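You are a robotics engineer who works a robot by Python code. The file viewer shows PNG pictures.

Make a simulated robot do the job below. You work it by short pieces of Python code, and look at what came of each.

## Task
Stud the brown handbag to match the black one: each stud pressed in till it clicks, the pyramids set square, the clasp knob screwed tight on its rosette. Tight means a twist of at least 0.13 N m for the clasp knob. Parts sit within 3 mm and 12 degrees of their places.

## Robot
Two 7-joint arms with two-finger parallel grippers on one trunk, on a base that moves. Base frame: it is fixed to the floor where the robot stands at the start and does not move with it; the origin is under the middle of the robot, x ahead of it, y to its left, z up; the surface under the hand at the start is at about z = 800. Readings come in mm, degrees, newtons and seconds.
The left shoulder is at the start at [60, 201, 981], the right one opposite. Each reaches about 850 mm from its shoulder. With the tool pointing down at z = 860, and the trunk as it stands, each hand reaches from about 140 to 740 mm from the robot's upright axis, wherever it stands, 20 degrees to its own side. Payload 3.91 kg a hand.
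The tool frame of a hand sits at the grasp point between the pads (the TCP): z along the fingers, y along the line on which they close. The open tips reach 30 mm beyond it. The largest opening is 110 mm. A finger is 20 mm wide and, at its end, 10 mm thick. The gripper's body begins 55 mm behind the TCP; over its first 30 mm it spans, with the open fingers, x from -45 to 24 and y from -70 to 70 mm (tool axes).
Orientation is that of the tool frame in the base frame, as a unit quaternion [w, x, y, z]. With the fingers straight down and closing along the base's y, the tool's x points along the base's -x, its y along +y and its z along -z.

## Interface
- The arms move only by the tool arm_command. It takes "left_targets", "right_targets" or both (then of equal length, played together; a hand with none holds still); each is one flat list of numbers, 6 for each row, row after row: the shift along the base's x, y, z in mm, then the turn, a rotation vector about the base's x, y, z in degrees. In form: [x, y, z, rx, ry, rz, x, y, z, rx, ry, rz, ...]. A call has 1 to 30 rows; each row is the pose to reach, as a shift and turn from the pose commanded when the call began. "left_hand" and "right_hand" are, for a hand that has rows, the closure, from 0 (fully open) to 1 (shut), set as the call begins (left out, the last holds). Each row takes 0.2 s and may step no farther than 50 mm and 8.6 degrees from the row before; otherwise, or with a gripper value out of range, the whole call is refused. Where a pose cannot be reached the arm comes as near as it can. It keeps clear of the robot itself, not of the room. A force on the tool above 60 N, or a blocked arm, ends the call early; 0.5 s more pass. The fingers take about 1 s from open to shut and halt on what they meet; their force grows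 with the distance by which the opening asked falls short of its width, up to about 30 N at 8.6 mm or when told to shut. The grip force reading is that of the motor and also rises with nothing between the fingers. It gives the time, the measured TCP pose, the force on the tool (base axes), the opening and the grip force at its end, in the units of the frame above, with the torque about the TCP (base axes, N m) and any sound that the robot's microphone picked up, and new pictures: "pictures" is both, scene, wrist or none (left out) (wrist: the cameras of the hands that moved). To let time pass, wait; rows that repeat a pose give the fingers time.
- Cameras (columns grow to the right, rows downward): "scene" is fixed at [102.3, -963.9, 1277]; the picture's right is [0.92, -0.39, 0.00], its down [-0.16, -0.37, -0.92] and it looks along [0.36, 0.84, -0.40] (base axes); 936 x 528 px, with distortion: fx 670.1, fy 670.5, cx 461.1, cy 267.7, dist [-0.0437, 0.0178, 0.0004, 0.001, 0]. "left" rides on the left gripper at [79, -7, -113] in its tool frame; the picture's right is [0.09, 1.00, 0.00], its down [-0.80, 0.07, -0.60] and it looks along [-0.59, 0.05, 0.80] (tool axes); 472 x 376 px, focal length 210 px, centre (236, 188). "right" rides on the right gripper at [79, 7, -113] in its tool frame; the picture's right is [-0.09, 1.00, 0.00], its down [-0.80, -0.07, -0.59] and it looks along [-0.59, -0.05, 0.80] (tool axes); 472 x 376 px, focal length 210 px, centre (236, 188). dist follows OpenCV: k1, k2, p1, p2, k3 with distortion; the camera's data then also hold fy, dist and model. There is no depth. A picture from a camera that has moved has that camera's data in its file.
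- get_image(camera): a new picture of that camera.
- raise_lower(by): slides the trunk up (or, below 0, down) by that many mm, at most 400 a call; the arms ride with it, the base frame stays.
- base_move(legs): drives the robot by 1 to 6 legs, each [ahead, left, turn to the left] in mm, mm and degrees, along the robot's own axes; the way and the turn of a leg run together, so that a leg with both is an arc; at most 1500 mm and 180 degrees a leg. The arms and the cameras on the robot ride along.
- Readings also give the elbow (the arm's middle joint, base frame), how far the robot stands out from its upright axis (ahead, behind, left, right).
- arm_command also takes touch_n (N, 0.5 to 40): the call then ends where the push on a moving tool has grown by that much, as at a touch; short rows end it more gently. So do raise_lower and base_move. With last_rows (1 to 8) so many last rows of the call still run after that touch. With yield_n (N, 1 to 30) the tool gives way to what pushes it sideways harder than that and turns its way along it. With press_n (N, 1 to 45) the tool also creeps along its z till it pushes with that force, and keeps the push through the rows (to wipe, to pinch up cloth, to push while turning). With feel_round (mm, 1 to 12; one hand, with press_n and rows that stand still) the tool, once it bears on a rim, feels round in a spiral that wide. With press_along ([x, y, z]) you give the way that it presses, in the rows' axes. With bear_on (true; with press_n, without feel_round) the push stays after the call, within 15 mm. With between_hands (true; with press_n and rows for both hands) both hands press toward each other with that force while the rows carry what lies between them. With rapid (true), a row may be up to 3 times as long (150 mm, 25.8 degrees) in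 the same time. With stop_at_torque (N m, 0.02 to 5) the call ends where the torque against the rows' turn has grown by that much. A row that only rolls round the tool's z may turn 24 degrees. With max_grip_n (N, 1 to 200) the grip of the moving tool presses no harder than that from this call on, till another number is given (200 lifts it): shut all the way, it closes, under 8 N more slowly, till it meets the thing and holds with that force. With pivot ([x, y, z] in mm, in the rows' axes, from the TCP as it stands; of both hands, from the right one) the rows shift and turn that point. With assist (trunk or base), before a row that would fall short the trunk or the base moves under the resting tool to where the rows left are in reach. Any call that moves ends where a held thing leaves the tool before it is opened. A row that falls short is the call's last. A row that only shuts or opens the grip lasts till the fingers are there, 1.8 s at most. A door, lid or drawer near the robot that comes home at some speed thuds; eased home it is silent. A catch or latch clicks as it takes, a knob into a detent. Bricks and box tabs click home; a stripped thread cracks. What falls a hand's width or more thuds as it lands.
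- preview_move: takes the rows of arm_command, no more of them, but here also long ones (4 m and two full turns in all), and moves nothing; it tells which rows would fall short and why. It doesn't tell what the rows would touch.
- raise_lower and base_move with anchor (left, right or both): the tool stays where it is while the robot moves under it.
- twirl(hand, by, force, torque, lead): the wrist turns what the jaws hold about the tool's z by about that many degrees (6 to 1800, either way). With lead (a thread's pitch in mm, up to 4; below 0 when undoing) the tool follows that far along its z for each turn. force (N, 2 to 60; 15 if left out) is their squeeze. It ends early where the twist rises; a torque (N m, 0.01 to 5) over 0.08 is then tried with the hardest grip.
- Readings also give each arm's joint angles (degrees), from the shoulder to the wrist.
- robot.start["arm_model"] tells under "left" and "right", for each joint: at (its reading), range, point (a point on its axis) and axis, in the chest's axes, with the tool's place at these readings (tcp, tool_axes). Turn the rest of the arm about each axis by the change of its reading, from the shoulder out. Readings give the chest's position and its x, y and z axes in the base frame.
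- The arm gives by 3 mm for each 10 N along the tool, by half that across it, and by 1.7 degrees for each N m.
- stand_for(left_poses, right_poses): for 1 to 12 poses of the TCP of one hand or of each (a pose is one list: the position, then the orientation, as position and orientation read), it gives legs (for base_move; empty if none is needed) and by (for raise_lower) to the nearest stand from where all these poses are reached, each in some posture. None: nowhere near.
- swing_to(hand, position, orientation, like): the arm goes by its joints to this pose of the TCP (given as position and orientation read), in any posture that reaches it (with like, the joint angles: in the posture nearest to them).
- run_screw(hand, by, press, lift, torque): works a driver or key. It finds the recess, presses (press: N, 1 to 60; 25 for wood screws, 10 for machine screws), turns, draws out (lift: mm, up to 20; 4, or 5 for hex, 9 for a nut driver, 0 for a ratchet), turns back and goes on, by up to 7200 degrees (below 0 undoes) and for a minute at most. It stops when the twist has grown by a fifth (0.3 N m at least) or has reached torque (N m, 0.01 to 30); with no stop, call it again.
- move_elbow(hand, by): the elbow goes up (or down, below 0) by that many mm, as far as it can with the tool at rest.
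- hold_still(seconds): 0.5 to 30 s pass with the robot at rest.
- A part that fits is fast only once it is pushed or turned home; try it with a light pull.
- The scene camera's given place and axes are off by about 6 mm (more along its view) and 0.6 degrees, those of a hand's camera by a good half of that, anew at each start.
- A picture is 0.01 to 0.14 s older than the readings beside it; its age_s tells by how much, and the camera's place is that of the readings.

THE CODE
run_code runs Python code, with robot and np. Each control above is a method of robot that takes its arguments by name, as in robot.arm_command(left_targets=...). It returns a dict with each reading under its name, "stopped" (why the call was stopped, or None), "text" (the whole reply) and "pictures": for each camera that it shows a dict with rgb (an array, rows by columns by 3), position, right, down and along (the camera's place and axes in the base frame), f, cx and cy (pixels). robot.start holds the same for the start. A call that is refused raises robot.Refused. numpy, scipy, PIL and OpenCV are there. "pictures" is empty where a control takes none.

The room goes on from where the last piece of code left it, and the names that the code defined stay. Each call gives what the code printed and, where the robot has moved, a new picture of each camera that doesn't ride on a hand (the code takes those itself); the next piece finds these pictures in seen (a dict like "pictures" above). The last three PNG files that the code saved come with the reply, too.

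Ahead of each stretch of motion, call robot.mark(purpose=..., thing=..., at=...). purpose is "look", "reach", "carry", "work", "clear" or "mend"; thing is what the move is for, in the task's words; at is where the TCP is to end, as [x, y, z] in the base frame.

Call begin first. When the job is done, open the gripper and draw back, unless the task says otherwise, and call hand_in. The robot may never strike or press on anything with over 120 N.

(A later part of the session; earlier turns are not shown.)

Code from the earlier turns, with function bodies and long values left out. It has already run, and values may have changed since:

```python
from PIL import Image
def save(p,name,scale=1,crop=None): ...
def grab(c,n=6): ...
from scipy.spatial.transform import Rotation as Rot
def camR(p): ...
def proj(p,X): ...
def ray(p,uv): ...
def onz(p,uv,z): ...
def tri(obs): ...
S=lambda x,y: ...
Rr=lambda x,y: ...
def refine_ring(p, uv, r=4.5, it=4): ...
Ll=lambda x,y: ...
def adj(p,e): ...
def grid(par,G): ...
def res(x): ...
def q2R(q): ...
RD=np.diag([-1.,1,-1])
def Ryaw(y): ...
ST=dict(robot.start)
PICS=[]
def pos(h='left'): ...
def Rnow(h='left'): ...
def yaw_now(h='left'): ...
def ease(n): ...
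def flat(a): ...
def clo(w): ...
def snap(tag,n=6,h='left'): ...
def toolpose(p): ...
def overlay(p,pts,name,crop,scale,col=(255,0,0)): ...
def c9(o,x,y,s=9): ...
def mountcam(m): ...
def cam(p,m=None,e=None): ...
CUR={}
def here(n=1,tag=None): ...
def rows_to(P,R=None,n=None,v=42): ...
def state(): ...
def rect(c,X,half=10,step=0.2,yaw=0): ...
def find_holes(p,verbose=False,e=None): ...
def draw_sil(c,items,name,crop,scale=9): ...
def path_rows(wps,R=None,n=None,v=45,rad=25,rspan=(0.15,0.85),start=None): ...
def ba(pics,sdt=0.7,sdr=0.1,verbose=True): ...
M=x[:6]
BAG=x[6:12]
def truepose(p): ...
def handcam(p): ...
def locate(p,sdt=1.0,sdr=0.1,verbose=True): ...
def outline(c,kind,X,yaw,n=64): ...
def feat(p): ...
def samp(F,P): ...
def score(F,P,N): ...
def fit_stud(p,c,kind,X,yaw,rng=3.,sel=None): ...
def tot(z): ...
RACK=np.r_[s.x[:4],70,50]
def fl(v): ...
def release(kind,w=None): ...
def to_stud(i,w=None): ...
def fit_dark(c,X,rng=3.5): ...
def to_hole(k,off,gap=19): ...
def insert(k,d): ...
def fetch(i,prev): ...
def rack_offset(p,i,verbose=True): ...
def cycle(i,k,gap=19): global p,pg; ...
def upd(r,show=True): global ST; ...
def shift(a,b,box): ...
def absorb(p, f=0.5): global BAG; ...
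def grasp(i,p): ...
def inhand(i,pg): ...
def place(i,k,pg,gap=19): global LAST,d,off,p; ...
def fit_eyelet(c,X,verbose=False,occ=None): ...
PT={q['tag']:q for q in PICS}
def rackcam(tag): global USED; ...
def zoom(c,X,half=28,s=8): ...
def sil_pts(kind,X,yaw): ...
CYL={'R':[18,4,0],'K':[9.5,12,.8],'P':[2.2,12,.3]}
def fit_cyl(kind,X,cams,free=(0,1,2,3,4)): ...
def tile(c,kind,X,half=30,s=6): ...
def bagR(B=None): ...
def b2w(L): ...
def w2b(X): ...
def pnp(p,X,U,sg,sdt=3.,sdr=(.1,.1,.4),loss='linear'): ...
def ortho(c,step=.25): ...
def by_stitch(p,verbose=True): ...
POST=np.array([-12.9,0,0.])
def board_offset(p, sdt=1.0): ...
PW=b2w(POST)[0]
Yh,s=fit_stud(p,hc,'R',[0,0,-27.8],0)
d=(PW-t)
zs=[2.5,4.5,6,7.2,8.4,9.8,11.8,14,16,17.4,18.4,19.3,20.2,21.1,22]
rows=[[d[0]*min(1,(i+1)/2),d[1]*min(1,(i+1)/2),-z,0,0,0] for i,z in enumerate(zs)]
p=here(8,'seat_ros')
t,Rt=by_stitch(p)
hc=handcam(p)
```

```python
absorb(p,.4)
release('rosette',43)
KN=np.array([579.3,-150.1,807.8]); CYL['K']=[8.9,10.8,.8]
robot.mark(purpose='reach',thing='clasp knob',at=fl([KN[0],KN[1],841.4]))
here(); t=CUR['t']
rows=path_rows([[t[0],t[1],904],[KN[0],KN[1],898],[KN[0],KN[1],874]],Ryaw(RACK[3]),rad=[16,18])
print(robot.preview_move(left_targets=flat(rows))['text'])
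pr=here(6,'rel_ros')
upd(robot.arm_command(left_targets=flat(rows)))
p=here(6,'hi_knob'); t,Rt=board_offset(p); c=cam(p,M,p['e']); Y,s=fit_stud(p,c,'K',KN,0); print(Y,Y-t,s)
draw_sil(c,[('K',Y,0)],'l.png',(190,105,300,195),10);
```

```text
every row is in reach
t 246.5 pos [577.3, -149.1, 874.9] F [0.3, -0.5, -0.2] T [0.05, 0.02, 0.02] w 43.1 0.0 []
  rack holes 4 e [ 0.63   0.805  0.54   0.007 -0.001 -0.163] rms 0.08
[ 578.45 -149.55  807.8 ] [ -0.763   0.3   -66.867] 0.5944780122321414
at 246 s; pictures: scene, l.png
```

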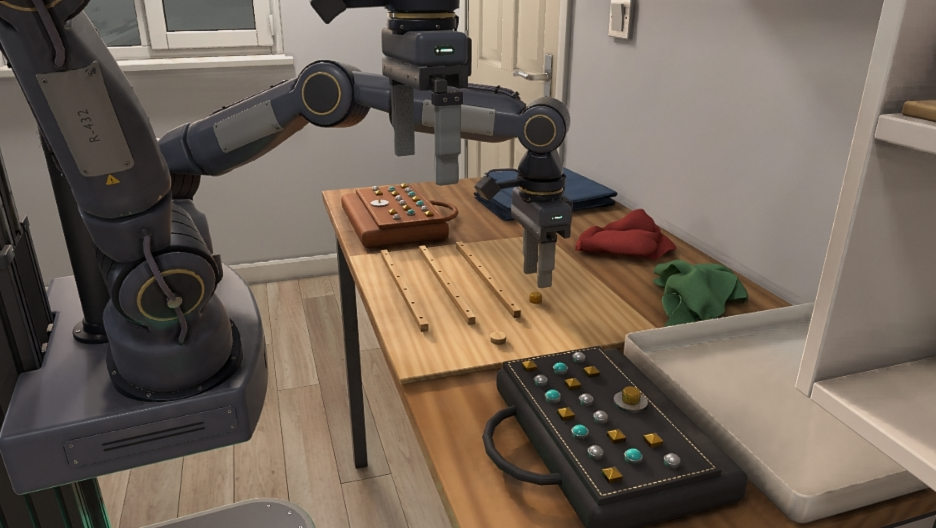

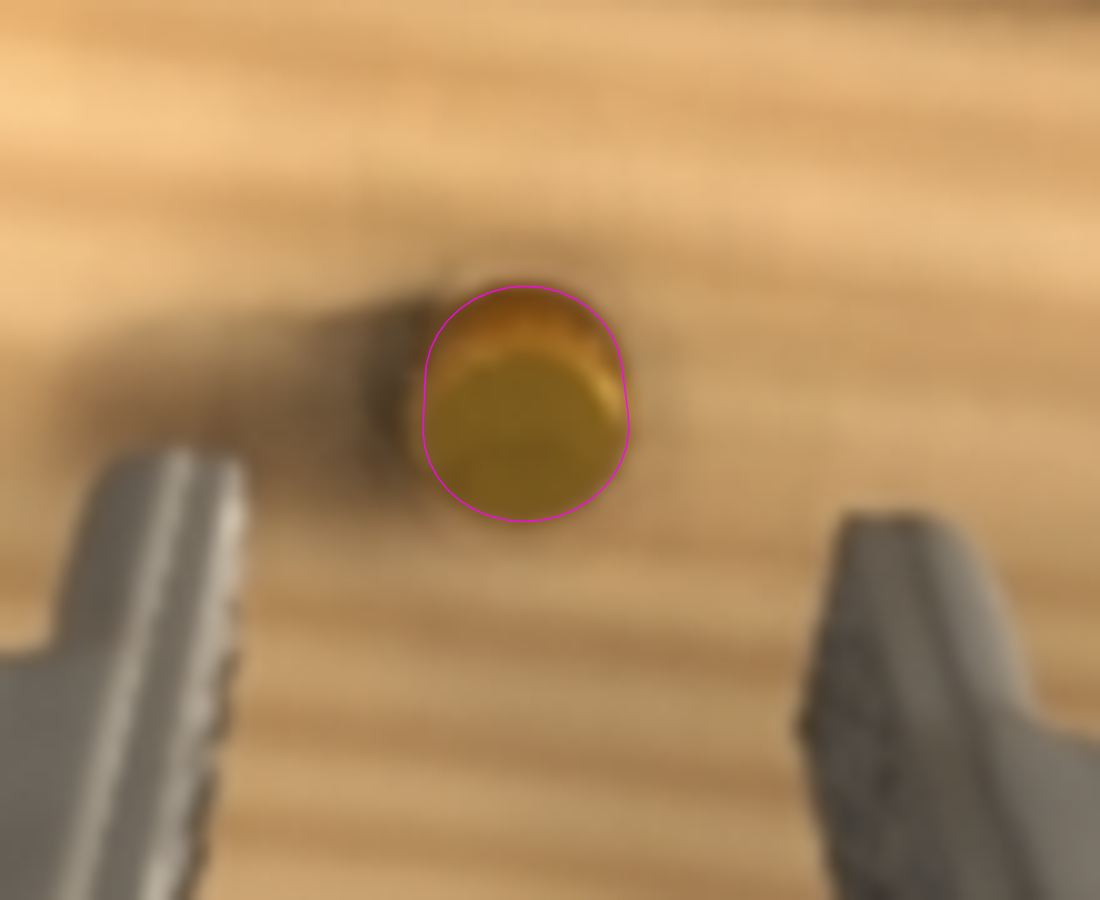

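```python
d=Y+[0,0,33.6]-t
rows=[[d[0]*min(1,s*1.6),d[1]*min(1,s*1.6),d[2]*s,0,0,0] for s in ease(6)]
upd(robot.arm_command(left_targets=flat(rows),left_hand=clo(28)))
p=here(6,'low_knob'); t,Rt=board_offset(p); c=cam(p,M,p['e']); Y,s=fit_stud(p,c,'K',Y,0); print(Y,Y-t,s)
draw_sil(c,[('K',Y,0)],'l.png',(190,115,300,205),10);
```

```text
t 247.9 pos [576.1, -149.1, 841.8] F [-1.0, -0.1, 1.0] T [0.01, 0.02, 0.04] w 28.2 0.1 []
  rack holes 4 e [ 2.035  0.072 -0.104 -0.013 -0.001 -0.184] rms 0.07
[ 578.45 -149.75  807.8 ] [  0.577  -0.074 -33.321] 0.57600232128678
at 248 s; pictures: scene, l.png
```

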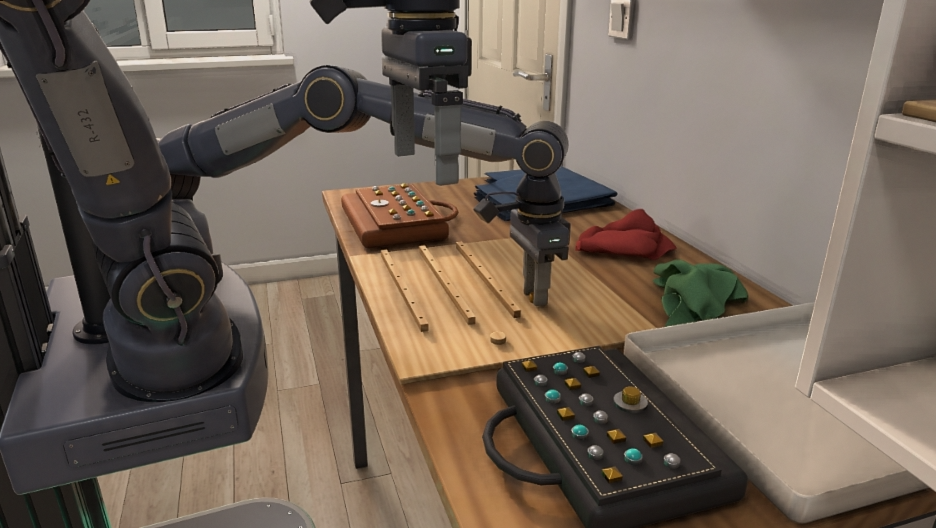

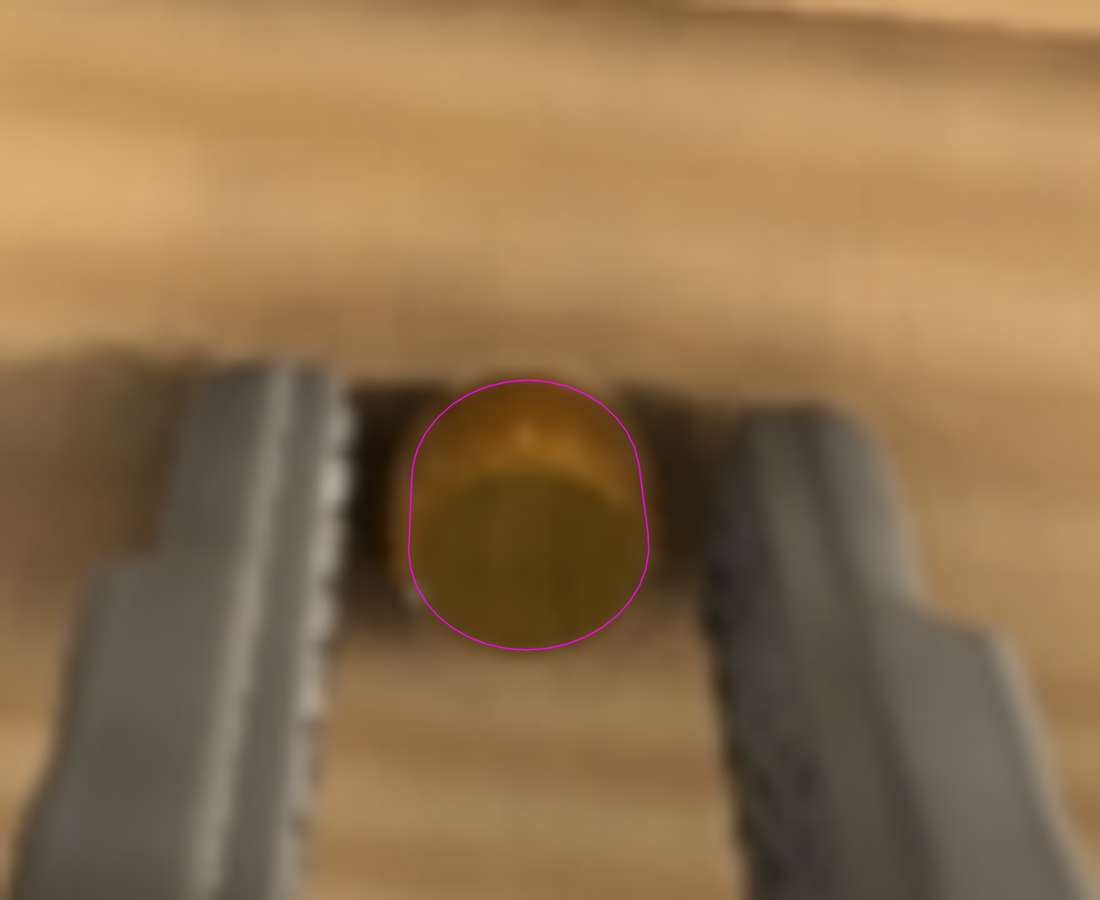

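```python
CYL['K']=[9.4,11,.8]
upd(robot.arm_command(left_targets=[.55,0,0,0,0,0],left_hand=1.0))
if ST['left_finger_force']<20: upd(robot.arm_command(left_targets=[0.]*6,left_hand=1.0))
p=here(6,'grip_knob'); t,Rt=board_offset(p); zk_=807.8-t[2]; hc=handcam(p); Yh,s=fit_stud(p,hc,'K',[0,0,zk_],0,sel=lambda N:np.abs(N[:,1])>.6); print(Yh,s)
a=draw_sil(hc,[('K',[Yh[0],-.2,zk_],0)],None,(210,135,280,200),9)
assert 16<ST['left_width']<21
PW=b2w(POST)[0]
robot.mark(purpose='carry',thing='clasp knob',at=fl(PW+[0,0,12+33.4]))
t=CUR['t']
rows=path_rows([[t[0],t[1],905],[PW[0],PW[1],909],[PW[0],PW[1],895]],Ryaw(BAG[3]),rad=[28,10])
upd(robot.arm_command(left_targets=flat(rows)))
p=here(8,'hover_post2'); p['occ']=(185,305,138); t,Rt=by_stitch(p); hc=handcam(p)
Yh2,s=fit_stud(p,hc,'K',[0,0,zk_],0,sel=lambda N:np.abs(N[:,1])>.6); print('knob in hand',Yh2,s,'post - tcp',PW-t, np.degrees(Rot.from_matrix(Rt@RD.T).as_rotvec()))
b=draw_sil(hc,[('K',[Yh2[0],-.2,zk_],0)],None,(210,135,280,200),9)
Image.fromarray(np.hstack([a,b])).save('l.png')
q=grab('scene',6); save(q,'s.png',14,(350,165,420,225))
```

```text
t 248.7 pos [576.4, -150.2, 841.8] F [-0.9, -0.3, 0.0] T [-0.02, -0.01, 0.01] w 16.8 30.1 []
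  rack holes 4 e [ 1.878  0.118 -0.144 -0.033  0.    -0.154] rms 0.08
[ -0.15   -0.6   -33.199] 0.6448239802298211
t 252.7 pos [465.2, 300.7, 897.1] F [-0.1, -0.2, -0.5] T [0.0, 0.03, 0.0] w 16.8 29.6 []
  stitches 7400 e [ 0.429 -0.401 -0.369 -0.025  0.011  0.089] res 0.08
knob in hand [ -0.5    -0.6   -33.199] 0.58704209980775 post - tcp [ -0.6     0.151 -53.065] [ 0.149  0.019 -4.474]
at 253 s; pictures: scene, l.png, s.png
```

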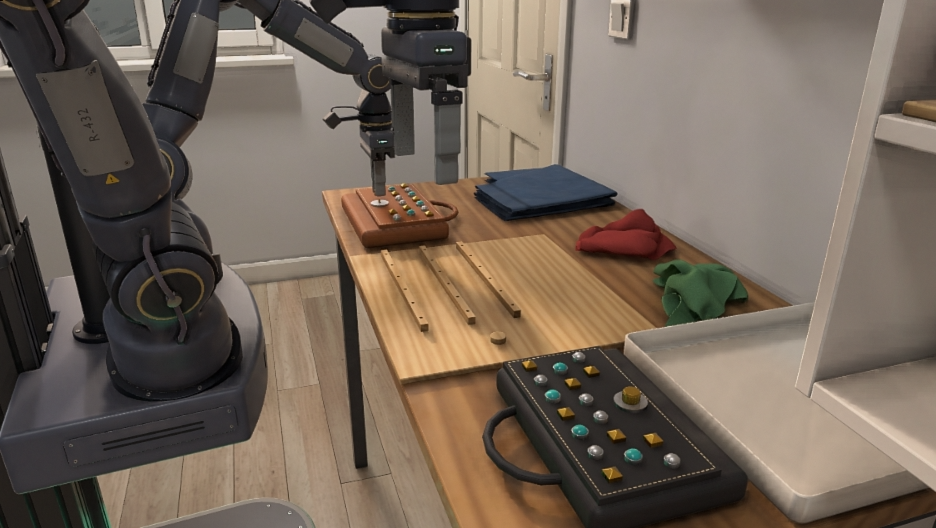

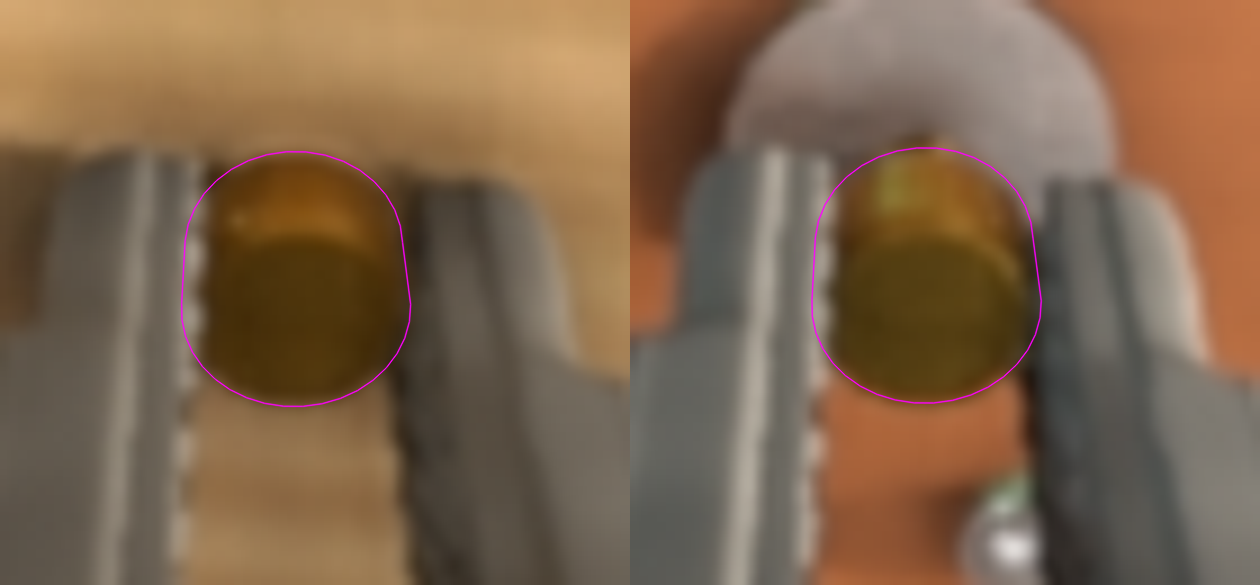

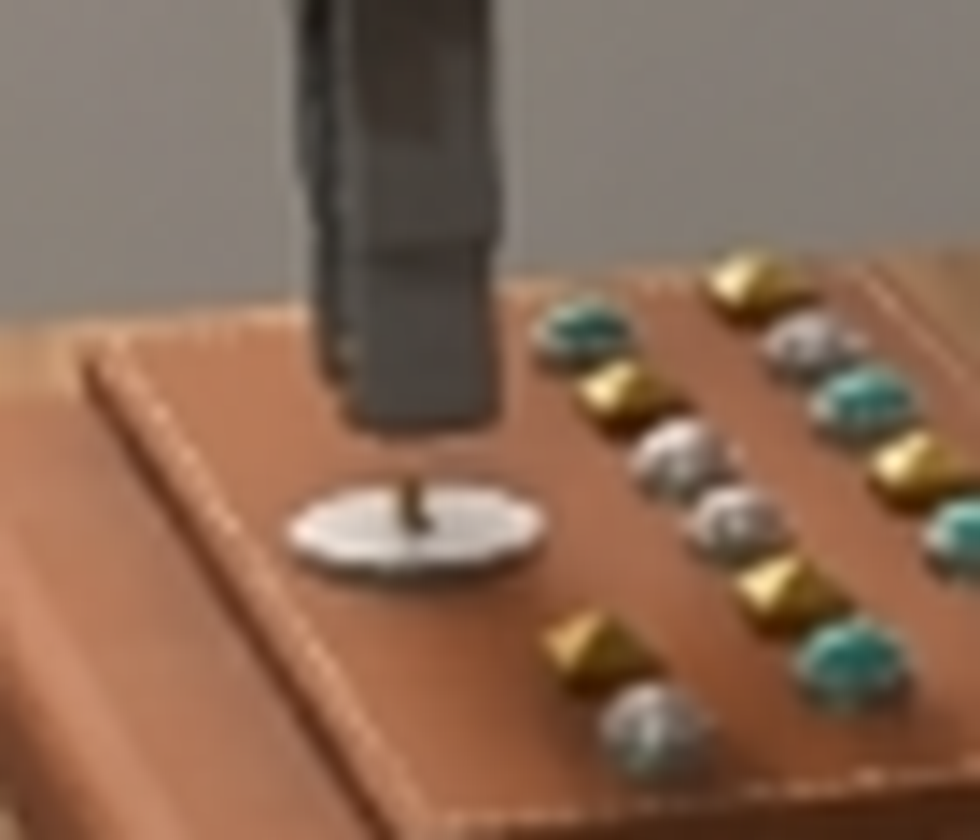

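```python
d=(PW-t); d[:2]-=[-.2,-.2]
zs=[2.5,4.7,6.4,7.6,8.6,9.5,10.4,11.3,12.2,13.1,14,14.9,15.8,16.7,17.6,18.5,19.4]
rows=[[d[0]*min(1,(i+1)/2),d[1]*min(1,(i+1)/2),-z,0,0,0] for i,z in enumerate(zs)]
upd(robot.arm_command(left_targets=flat(rows),touch_n=3))
p=here(8,'on_post'); p['occ']=(185,305,138); t,Rt=by_stitch(p); hc=handcam(p)
print('post - tcp',PW-t,'knob bottom above flap',t[2]-33.2-PW[2]); print([l for l in ST['text'].split('\n') if 'allow' in l])
draw_sil(hc,[('K',[-.2,-.2,zk_],0)],'l.png',(205,120,285,200),10);
```

```text
t 255.3 pos [464.3, 302.1, 883.5] F [-0.5, -0.2, -0.3] T [0.0, -0.02, 0.03] w 16.8 29.8 ['stopped in row 10 (left hand): the force on the tool changed']
  stitches 7237 e [ 0.164 -0.876 -0.161 -0.093 -0.     0.097] res 0.07
post - tcp [ -0.085  -0.175 -40.408] knob bottom above flap 7.207638019395972
["left joints allow a turn about the tool's z of: [180.0, -240.0]"]
at 255 s; pictures: scene, l.png
```

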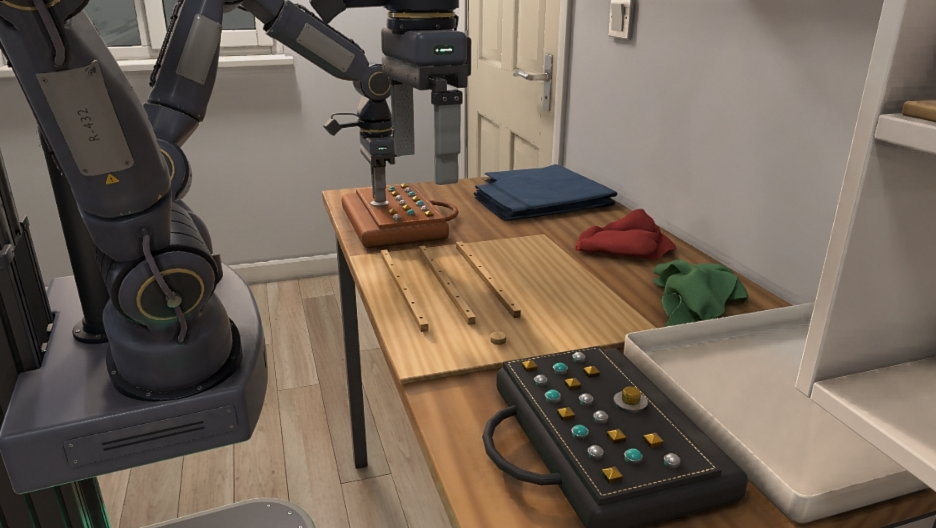

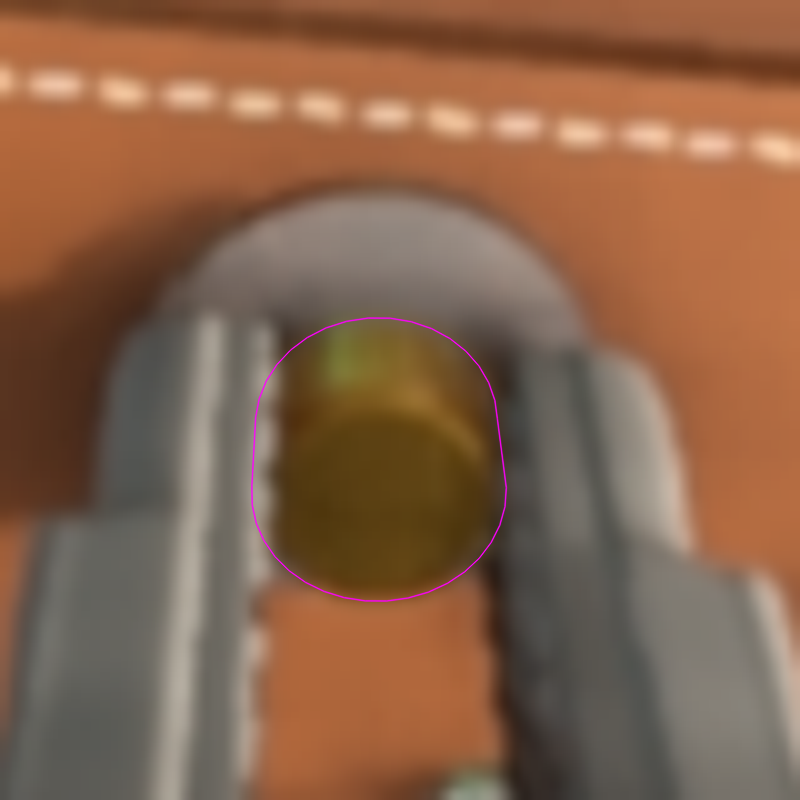

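```python
robot.mark(purpose='work',thing='clasp knob',at=fl(PW+[0,0,36.4]))
print(ST['left_joint angles'])
def roll_rows(deg,n=None,dz=0):
    n=n or int(np.ceil(abs(deg)/20))
    return [[0,0,dz*(i+1)/n,0,0,-deg*(i+1)/n] for i in range(n)]
rows=roll_rows(160,9)
print(robot.preview_move(left_targets=flat(rows))['text'])
upd(robot.arm_command(left_targets=flat(rows),press_n=4,stop_at_torque=0.12))
print(ST['left_joint angles'],[l for l in ST['text'].split('\n') if 'allow' in l])
p=here(8,'turn1'); state(); save(p,'l.png',3)
```

```text
[-2.8, 25.9, -14.1, 97.5, -16.9, 54.8, -5.0]
every row is in reach
t 257.6 pos [464.4, 302.2, 883.1] F [-1.5, -0.8, 4.5] T [-0.01, 0.0, 0.01] w 16.8 30.0 []
[21.3, 26.4, 17.6, 97.2, -32.5, 59.7, -153.2] ["left joints allow a turn about the tool's z of: [20.0, -360.0]"]
  cam-pose [466.853 302.678 882.831] [  -0.133   -0.046 -164.786] read-cam [-2.453 -0.478  0.269]
at 258 s; pictures: scene, l.png
```

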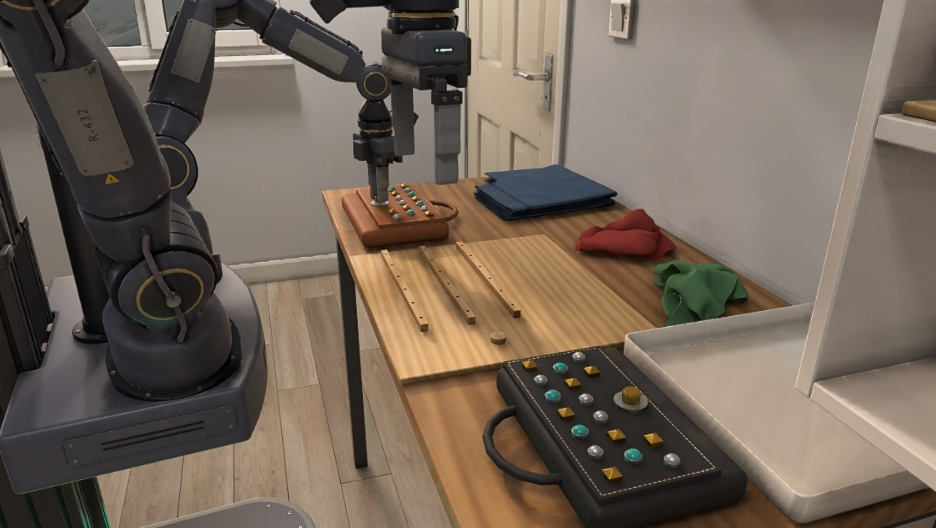

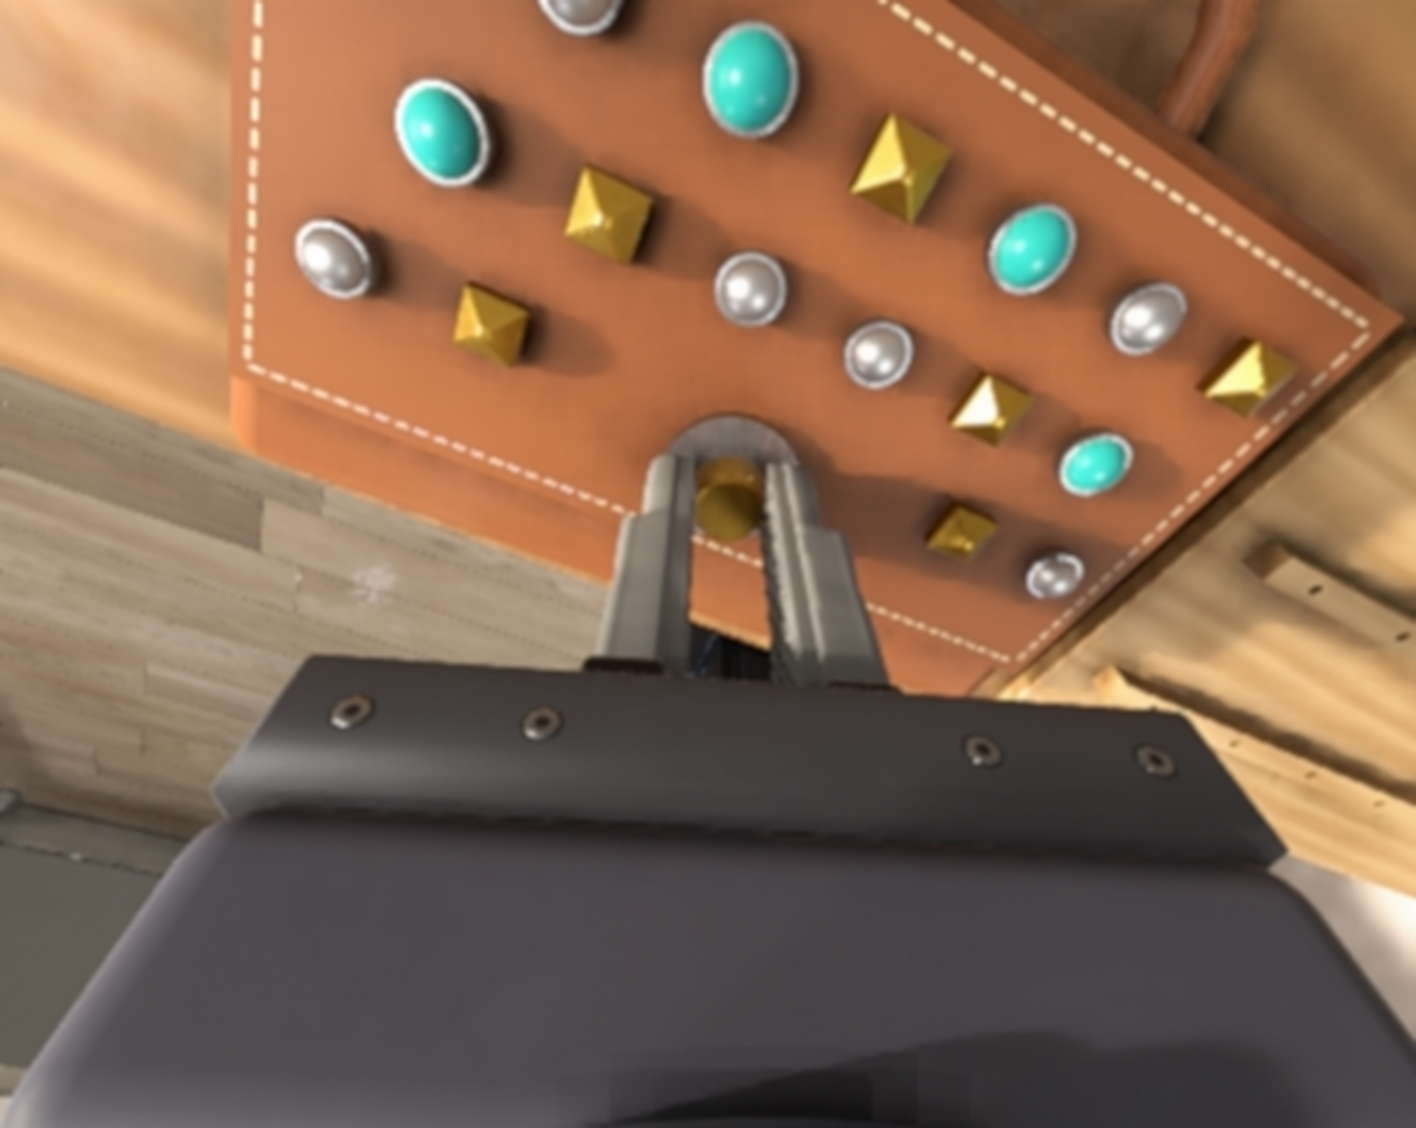

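```python
p['occ']=(185,305,138); t,Rt=by_stitch(p); print('post - tcp',PW-t, 'in hand',(Rt@RD).T@(PW-t))
a=PT['on_post']; hc=handcam(p)
Image.fromarray(np.hstack([draw_sil(handcam(z),[('K',[-.2,-.2,zk_],0)],None,(210,125,280,195),9) for z in (a,p)])).save('l.png')
for z in (a,p):
    c=handcam(z); CYL['R']=[18.2,.3,0]
    print(fit_stud(z,c,'R',[0,0,-37.],0,sel=lambda N:N[:,1]<-.55),fit_stud(z,c,'K',[0,0,zk_],0,sel=lambda N:N[:,1]>.6))
```

```text
stitches 3901 e [-2.226 -2.137 -0.034  0.084 -0.103  0.215] res 0.15
post - tcp [  0.17    0.165 -40.132] in hand [ -0.189  -0.089 -40.132]
Traceback (most recent call last):
  File "code61", line 3, in <module>
    a=PT['on_post']; hc=handcam(p)
      ~~^^^^^^^^^^^
KeyError: 'on_post'
at 258 s; pictures: none, as the robot has not moved
```

```python
r=upd(robot.twirl(hand='left',by=720,force=15,lead=0.7))
print(ST['left_joint angles'],[l for l in ST['text'].split('\n') if 'allow' in l]); print(r['text'].split('chest axes')[1][60:])
p=here(8,'turn2'); state(); p['occ']=(175,315,138); t,Rt=by_stitch(p); print('post - tcp',PW-t)
save(p,'l.png',3)
```

```text
t 301.4 pos [463.0, 299.8, 883.0] F [-0.3, 0.1, -0.3] T [0.0, 0.01, -0.01] w 28.1 0.0 ['fingers rolled: 720.0', 'strokes: 5']
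[22.3, 26.4, 19.2, 97.8, -33.9, 59.8, -152.5] []

fingers rolled: 720.0
strokes: 5
  cam-pose [466.864 301.582 881.711] [   0.278    0.711 -165.252] read-cam [-3.864 -1.782  1.289]
  stitches 3668 e [-2.757 -1.778  0.687  0.015 -0.091  0.326] res 0.15
post - tcp [  0.689   0.901 -39.733]
at 301 s; pictures: scene, l.png
```

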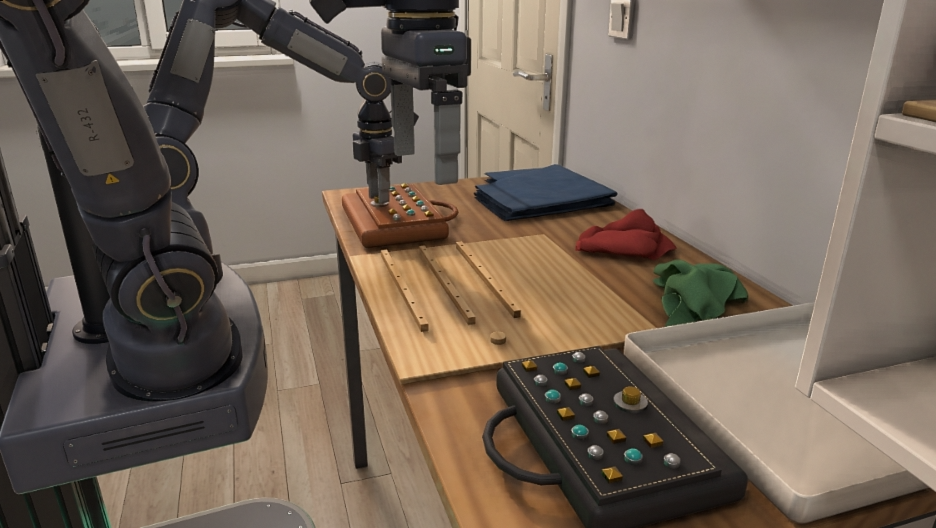

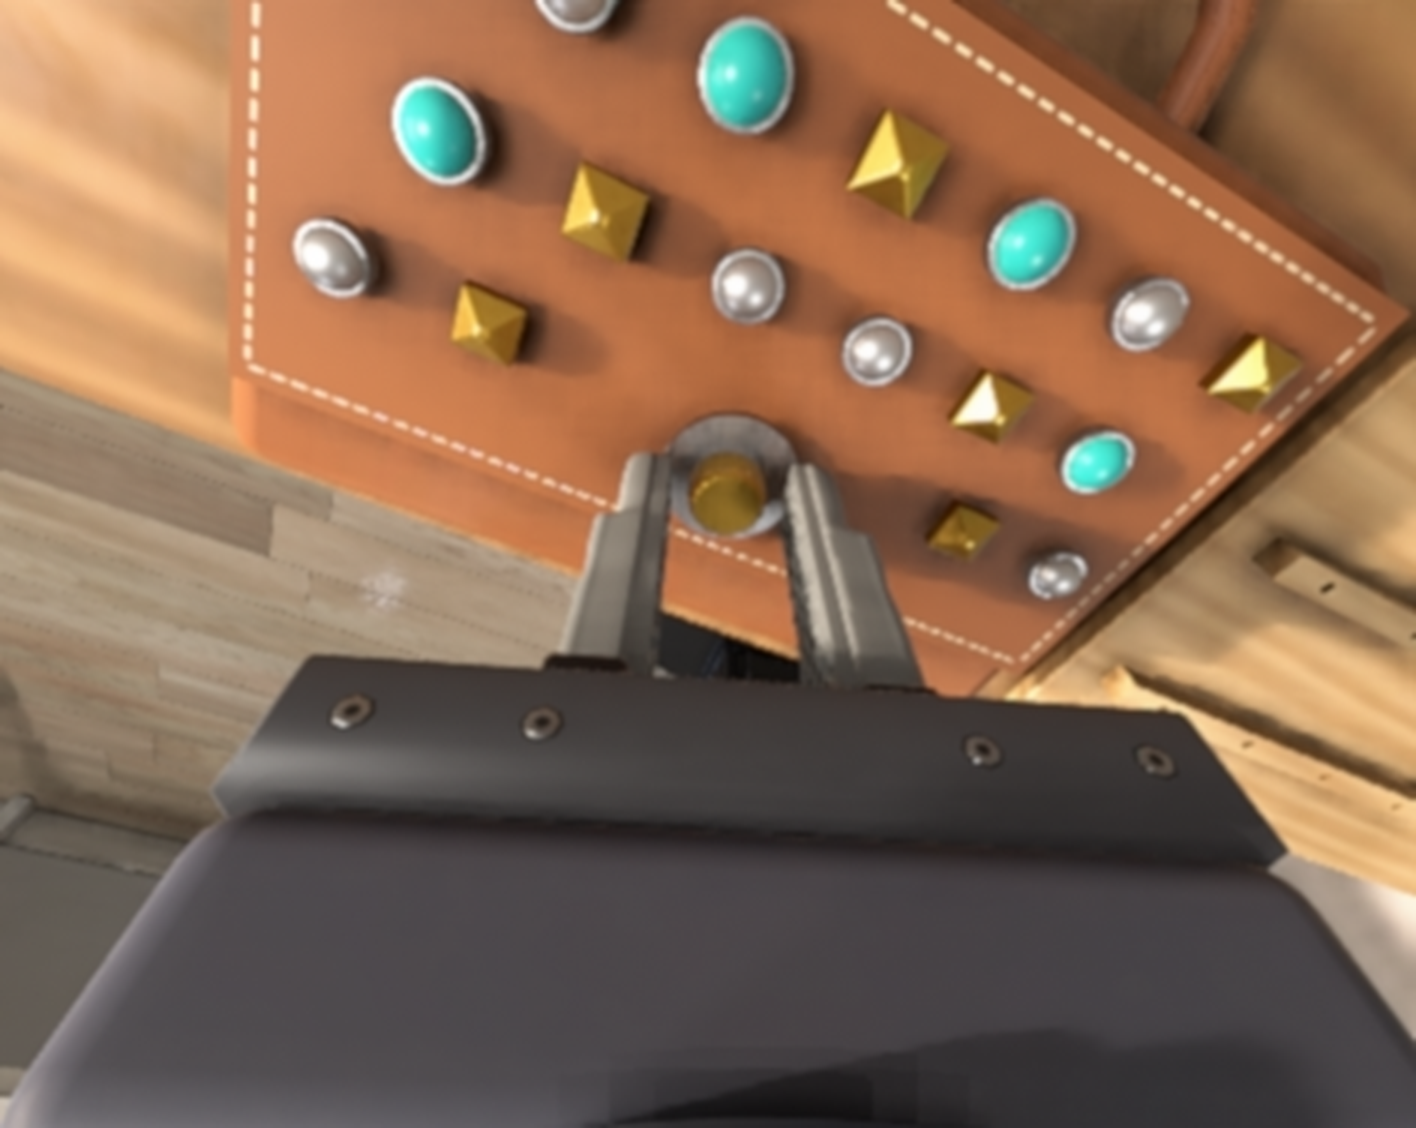

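```python
PT={q['tag']:q for q in PICS}
def knob_z(q,zs=np.arange(1,9,.05),sel=lambda N:np.abs(N[:,1])>.6):
    c=cam(q,M,q['e']); PW=b2w(POST)[0]; sc_=[]
    for z in zs:
        P,N=outline(c,'K',PW+[0,0,z],0,96); k=sel(N); sc_.append(score(feat(q),P[k],N[k]))
    return zs[int(np.argmax(sc_))]
ims=[]
for tg in ('on_post','turn1','turn2'):
    q=PT[tg]; z=knob_z(q); print(tg,z,knob_z(q,sel=lambda N:N[:,1]>.6),knob_z(q,sel=lambda N:N[:,1]<-.6))
    ims.append(draw_sil(cam(q,M,q['e']),[('K',PW+[0,0,z],0),('R',PW+[0,0,3],0)],None,(215,130,272,190),9))
Image.fromarray(np.hstack(ims)).save('l.png')
```

```text
on_post 6.350000000000005 6.050000000000004 8.100000000000007
turn1 6.850000000000005 5.700000000000005 8.150000000000006
turn2 4.250000000000003 3.400000000000002 6.600000000000005
at 301 s; pictures: l.png
```

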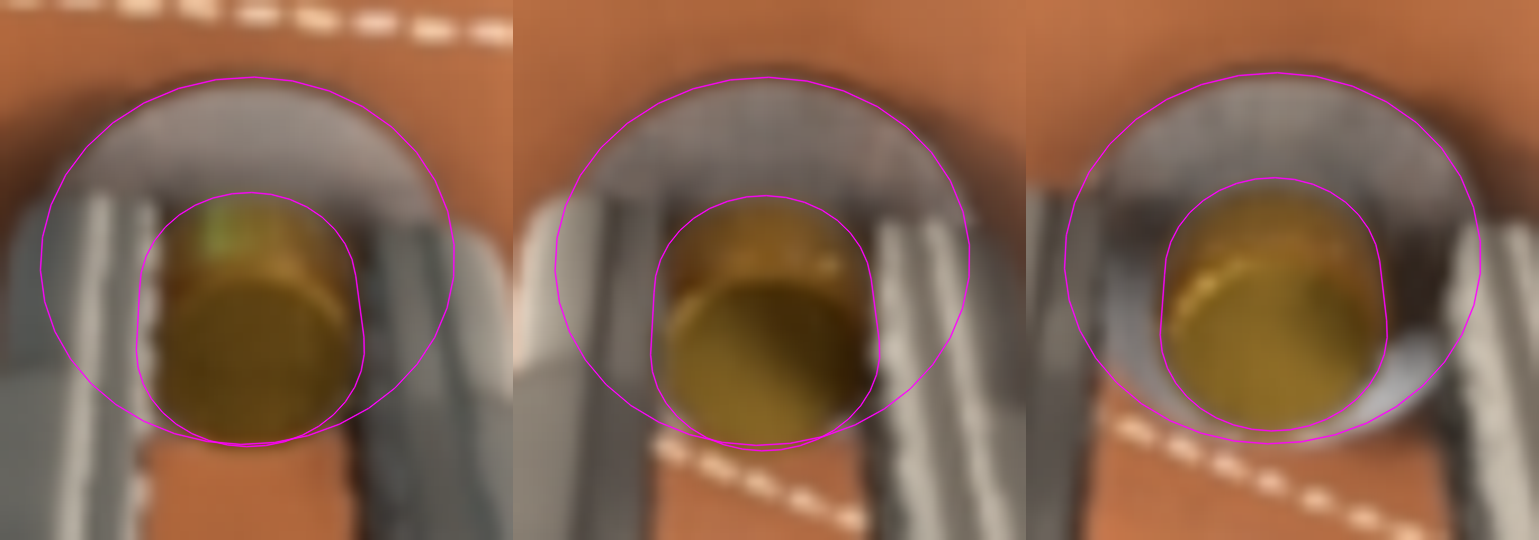

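```python
def back_rows(deg,d,Rfix=None):
    n=int(np.ceil(deg/22)); out=[]
    for i in range(n):
        s=(i+1)/n; out.append([d[0]*s,d[1]*s,d[2]*s,0,0,deg*s])
    return out
rows=back_rows(310,[.6,.8,-2.0])
print(robot.preview_move(left_targets=flat(rows))['text'])
```

```text
every row is in reach
at 301 s; pictures: scene
```

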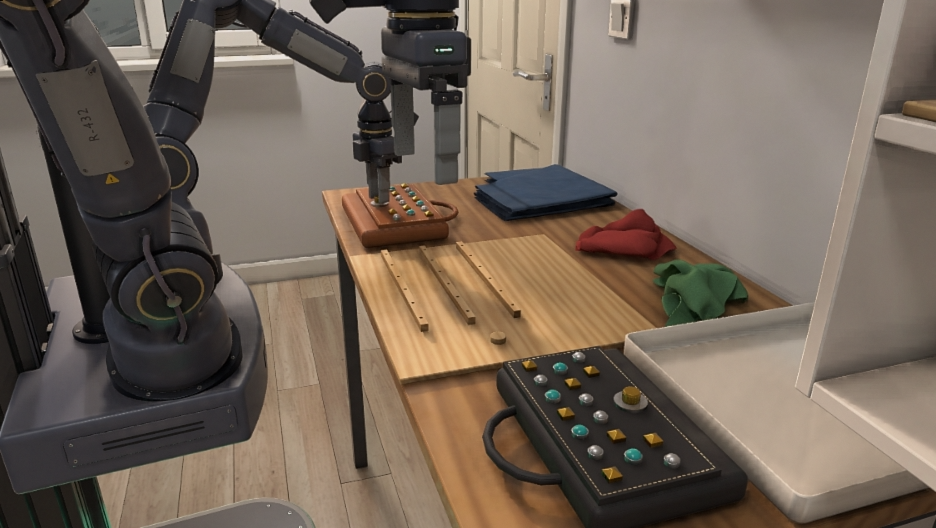

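```python
upd(robot.arm_command(left_targets=flat(rows)))
print(ST['left_joint angles'],[l for l in ST['text'].split('\n') if 'allow' in l])
p=here(8,'back1'); state(); p['occ']=(175,315,138); t,Rt=by_stitch(p); print('post - tcp',PW-t,knob_z(p,sel=lambda N:N[:,1]>.6))
draw_sil(cam(p,M,p['e']),[('K',PW+[0,0,4.5],0),('R',PW+[0,0,3],0)],'l.png',(200,120,290,200),9);
```

```text
t 304.9 pos [465.3, 303.3, 881.8] F [0.2, 0.1, -0.3] T [-0.01, -0.03, 0.03] w 28.1 0.1 []
[-24.9, 32.6, -46.0, 97.5, 4.2, 52.9, 127.6] ["left joints allow a turn about the tool's z of: [330.0, -90.0]"]
  cam-pose [467.61  302.649 881.695] [ -0.081  -0.333 145.236] read-cam [-2.31   0.651  0.105]
  stitches 3663 e [-2.623 -1.47  -0.732  0.051 -0.175  0.34 ] res 0.13
post - tcp [ -0.191  -0.474 -38.298] 3.7000000000000024
at 305 s; pictures: scene, l.png
```

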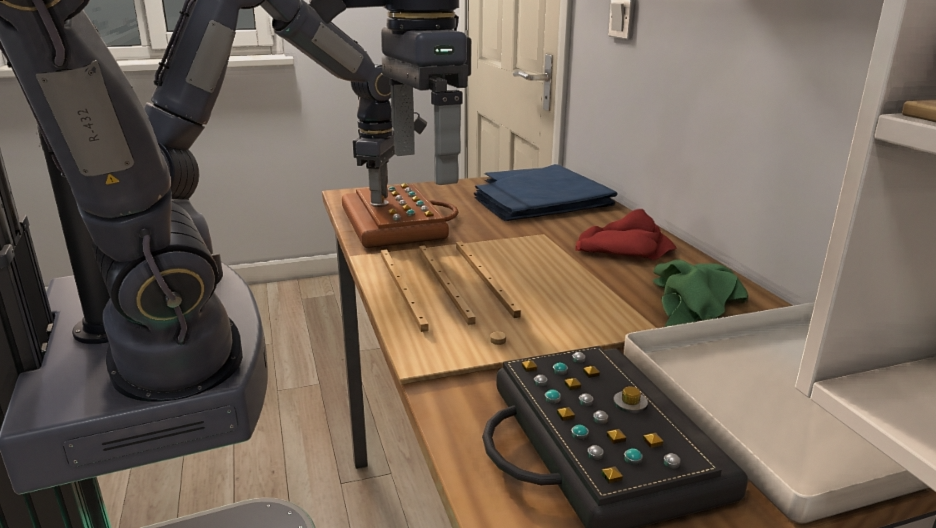

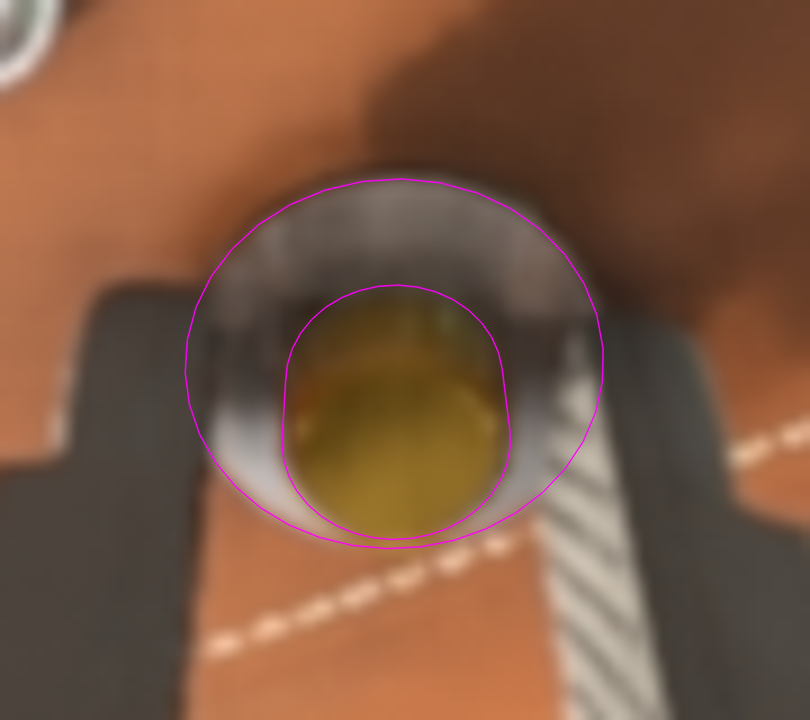

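```python
upd(robot.arm_command(left_targets=[-.2,-.4,0,0,0,0],left_hand=1.0,max_grip_n=16))
if ST['left_finger_force']<10: upd(robot.arm_command(left_targets=[0.]*6,left_hand=1.0))
upd(robot.arm_command(left_targets=flat(roll_rows(305,24)),press_n=5,stop_at_torque=0.08))
print(ST['stopped'],ST['left_joint angles'],[l for l in ST['text'].split('\n') if 'allow' in l])
p=here(8,'turn3'); state(); p['occ']=(185,305,138); t,Rt=by_stitch(p); print('post - tcp',PW-t,knob_z(p,sel=lambda N:N[:,1]>.6))
draw_sil(cam(p,M,p['e']),[('K',PW+[0,0,3.5],0),('R',PW+[0,0,3],0)],'l.png',(200,120,290,200),9);
```

```text
t 306.0 pos [467.0, 300.6, 881.8] F [0.0, -0.6, -0.1] T [0.0, 0.01, -0.04] w 17.1 14.5 []
t 311.3 pos [466.7, 301.7, 880.9] F [1.0, 0.0, 5.3] T [-0.01, 0.02, 0.02] w 17.1 14.9 []
None [22.5, 26.9, 19.2, 97.6, -34.1, 59.3, -147.5] ["left joints allow a turn about the tool's z of: [30.0, -360.0]"]
  cam-pose [467.965 302.766 879.557] [   0.519    0.698 -160.337] read-cam [-1.265 -1.066  1.343]
  stitches 3473 e [-2.898 -2.323  0.041 -0.008 -0.083  0.52 ] res 0.13
post - tcp [ -0.271   0.263 -36.933] 2.950000000000002
at 311 s; pictures: scene, l.png
```

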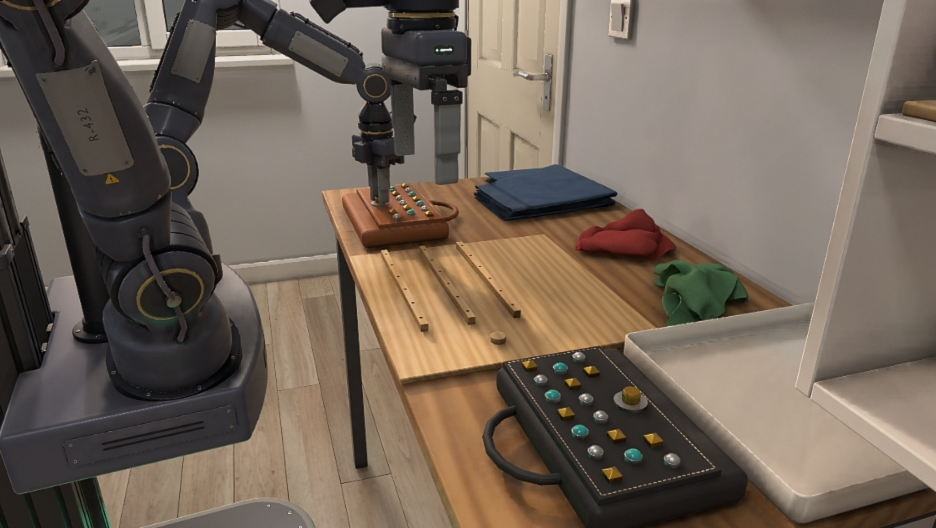

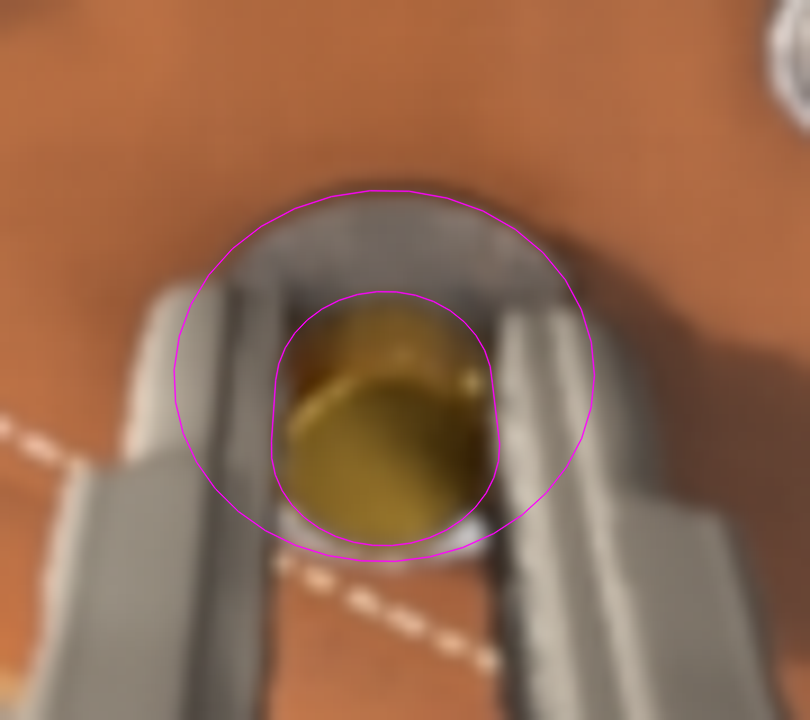

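```python
upd(robot.arm_command(left_targets=[0,0,1.3,0,0,0],left_hand=clo(27)))
if ST['left_width']<24: upd(robot.arm_command(left_targets=[0.]*6,left_hand=clo(27)))
upd(robot.arm_command(left_targets=flat(back_rows(305,[0,0,0]))))
p=here(8,'back2'); p['occ']=(175,315,138); t,Rt=by_stitch(p); dd=PW-t; print('post - tcp',dd,knob_z(p,sel=lambda N:N[:,1]>.6))
assert np.linalg.norm(dd[:2])<2.5 and -39.5<dd[2]<-35
upd(robot.arm_command(left_targets=[float(dd[0]),float(dd[1]),float(np.clip(dd[2]+37.3,-1.5,1.5)),0,0,0],left_hand=1.0,max_grip_n=16))
if ST['left_finger_force']<10: upd(robot.arm_command(left_targets=[0.]*6,left_hand=1.0))
upd(robot.arm_command(left_targets=flat(roll_rows(300,30)),press_n=5,stop_at_torque=0.08))
print(ST['stopped'],ST['left_joint angles'],[l for l in ST['text'].split('\n') if 'allow' in l])
p=here(8,'turn4'); state(); p['occ']=(185,305,138); t,Rt=by_stitch(p); print('post - tcp',PW-t,knob_z(p,sel=lambda N:N[:,1]>.6))
draw_sil(cam(p,M,p['e']),[('K',PW+[0,0,3.],0),('R',PW+[0,0,3],0)],'l.png',(200,120,290,200),9);
```

```text
t 311.9 pos [465.2, 300.9, 879.9] F [0.0, -0.2, 0.4] T [-0.02, 0.0, 0.01] w 27.0 0.0 []
t 315.1 pos [466.1, 302.2, 880.0] F [0.1, 0.7, -0.4] T [0.01, 0.0, 0.03] w 27.0 0.0 []
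  stitches 3613 e [-3.066 -2.393 -1.021  0.026 -0.133  0.505] res 0.13
post - tcp [  0.147   0.171 -36.389] 2.8500000000000014
t 316.3 pos [465.8, 302.1, 880.5] F [0.3, 0.0, 1.2] T [-0.07, -0.02, 0.03] w 18.1 14.0 []
t 321.8 pos [466.2, 301.0, 878.8] F [-0.3, -0.7, 0.8] T [-0.03, 0.02, -0.05] w 17.2 14.6 ['stopped in row 25 (left hand): the torque grew by the amount']
stopped in row 25 (left hand): the torque grew by the amount asked; the commanded pose is now the measured one [13.4, 26.2, 6.9, 97.4, -27.6, 57.3, -84.4] ["left joints allow a turn about the tool's z of: [100.0, -320.0]"]
  cam-pose [466.221 303.104 877.656] [ -0.03    0.185 -92.294] read-cam [-0.021 -2.104  1.144]
  stitches 1459 e [-0.878  2.477  0.515  0.003  0.     0.592] res 0.04
post - tcp [ -0.546  -4.875 -35.506] 1.8000000000000007
at 322 s; pictures: scene, l.png
```

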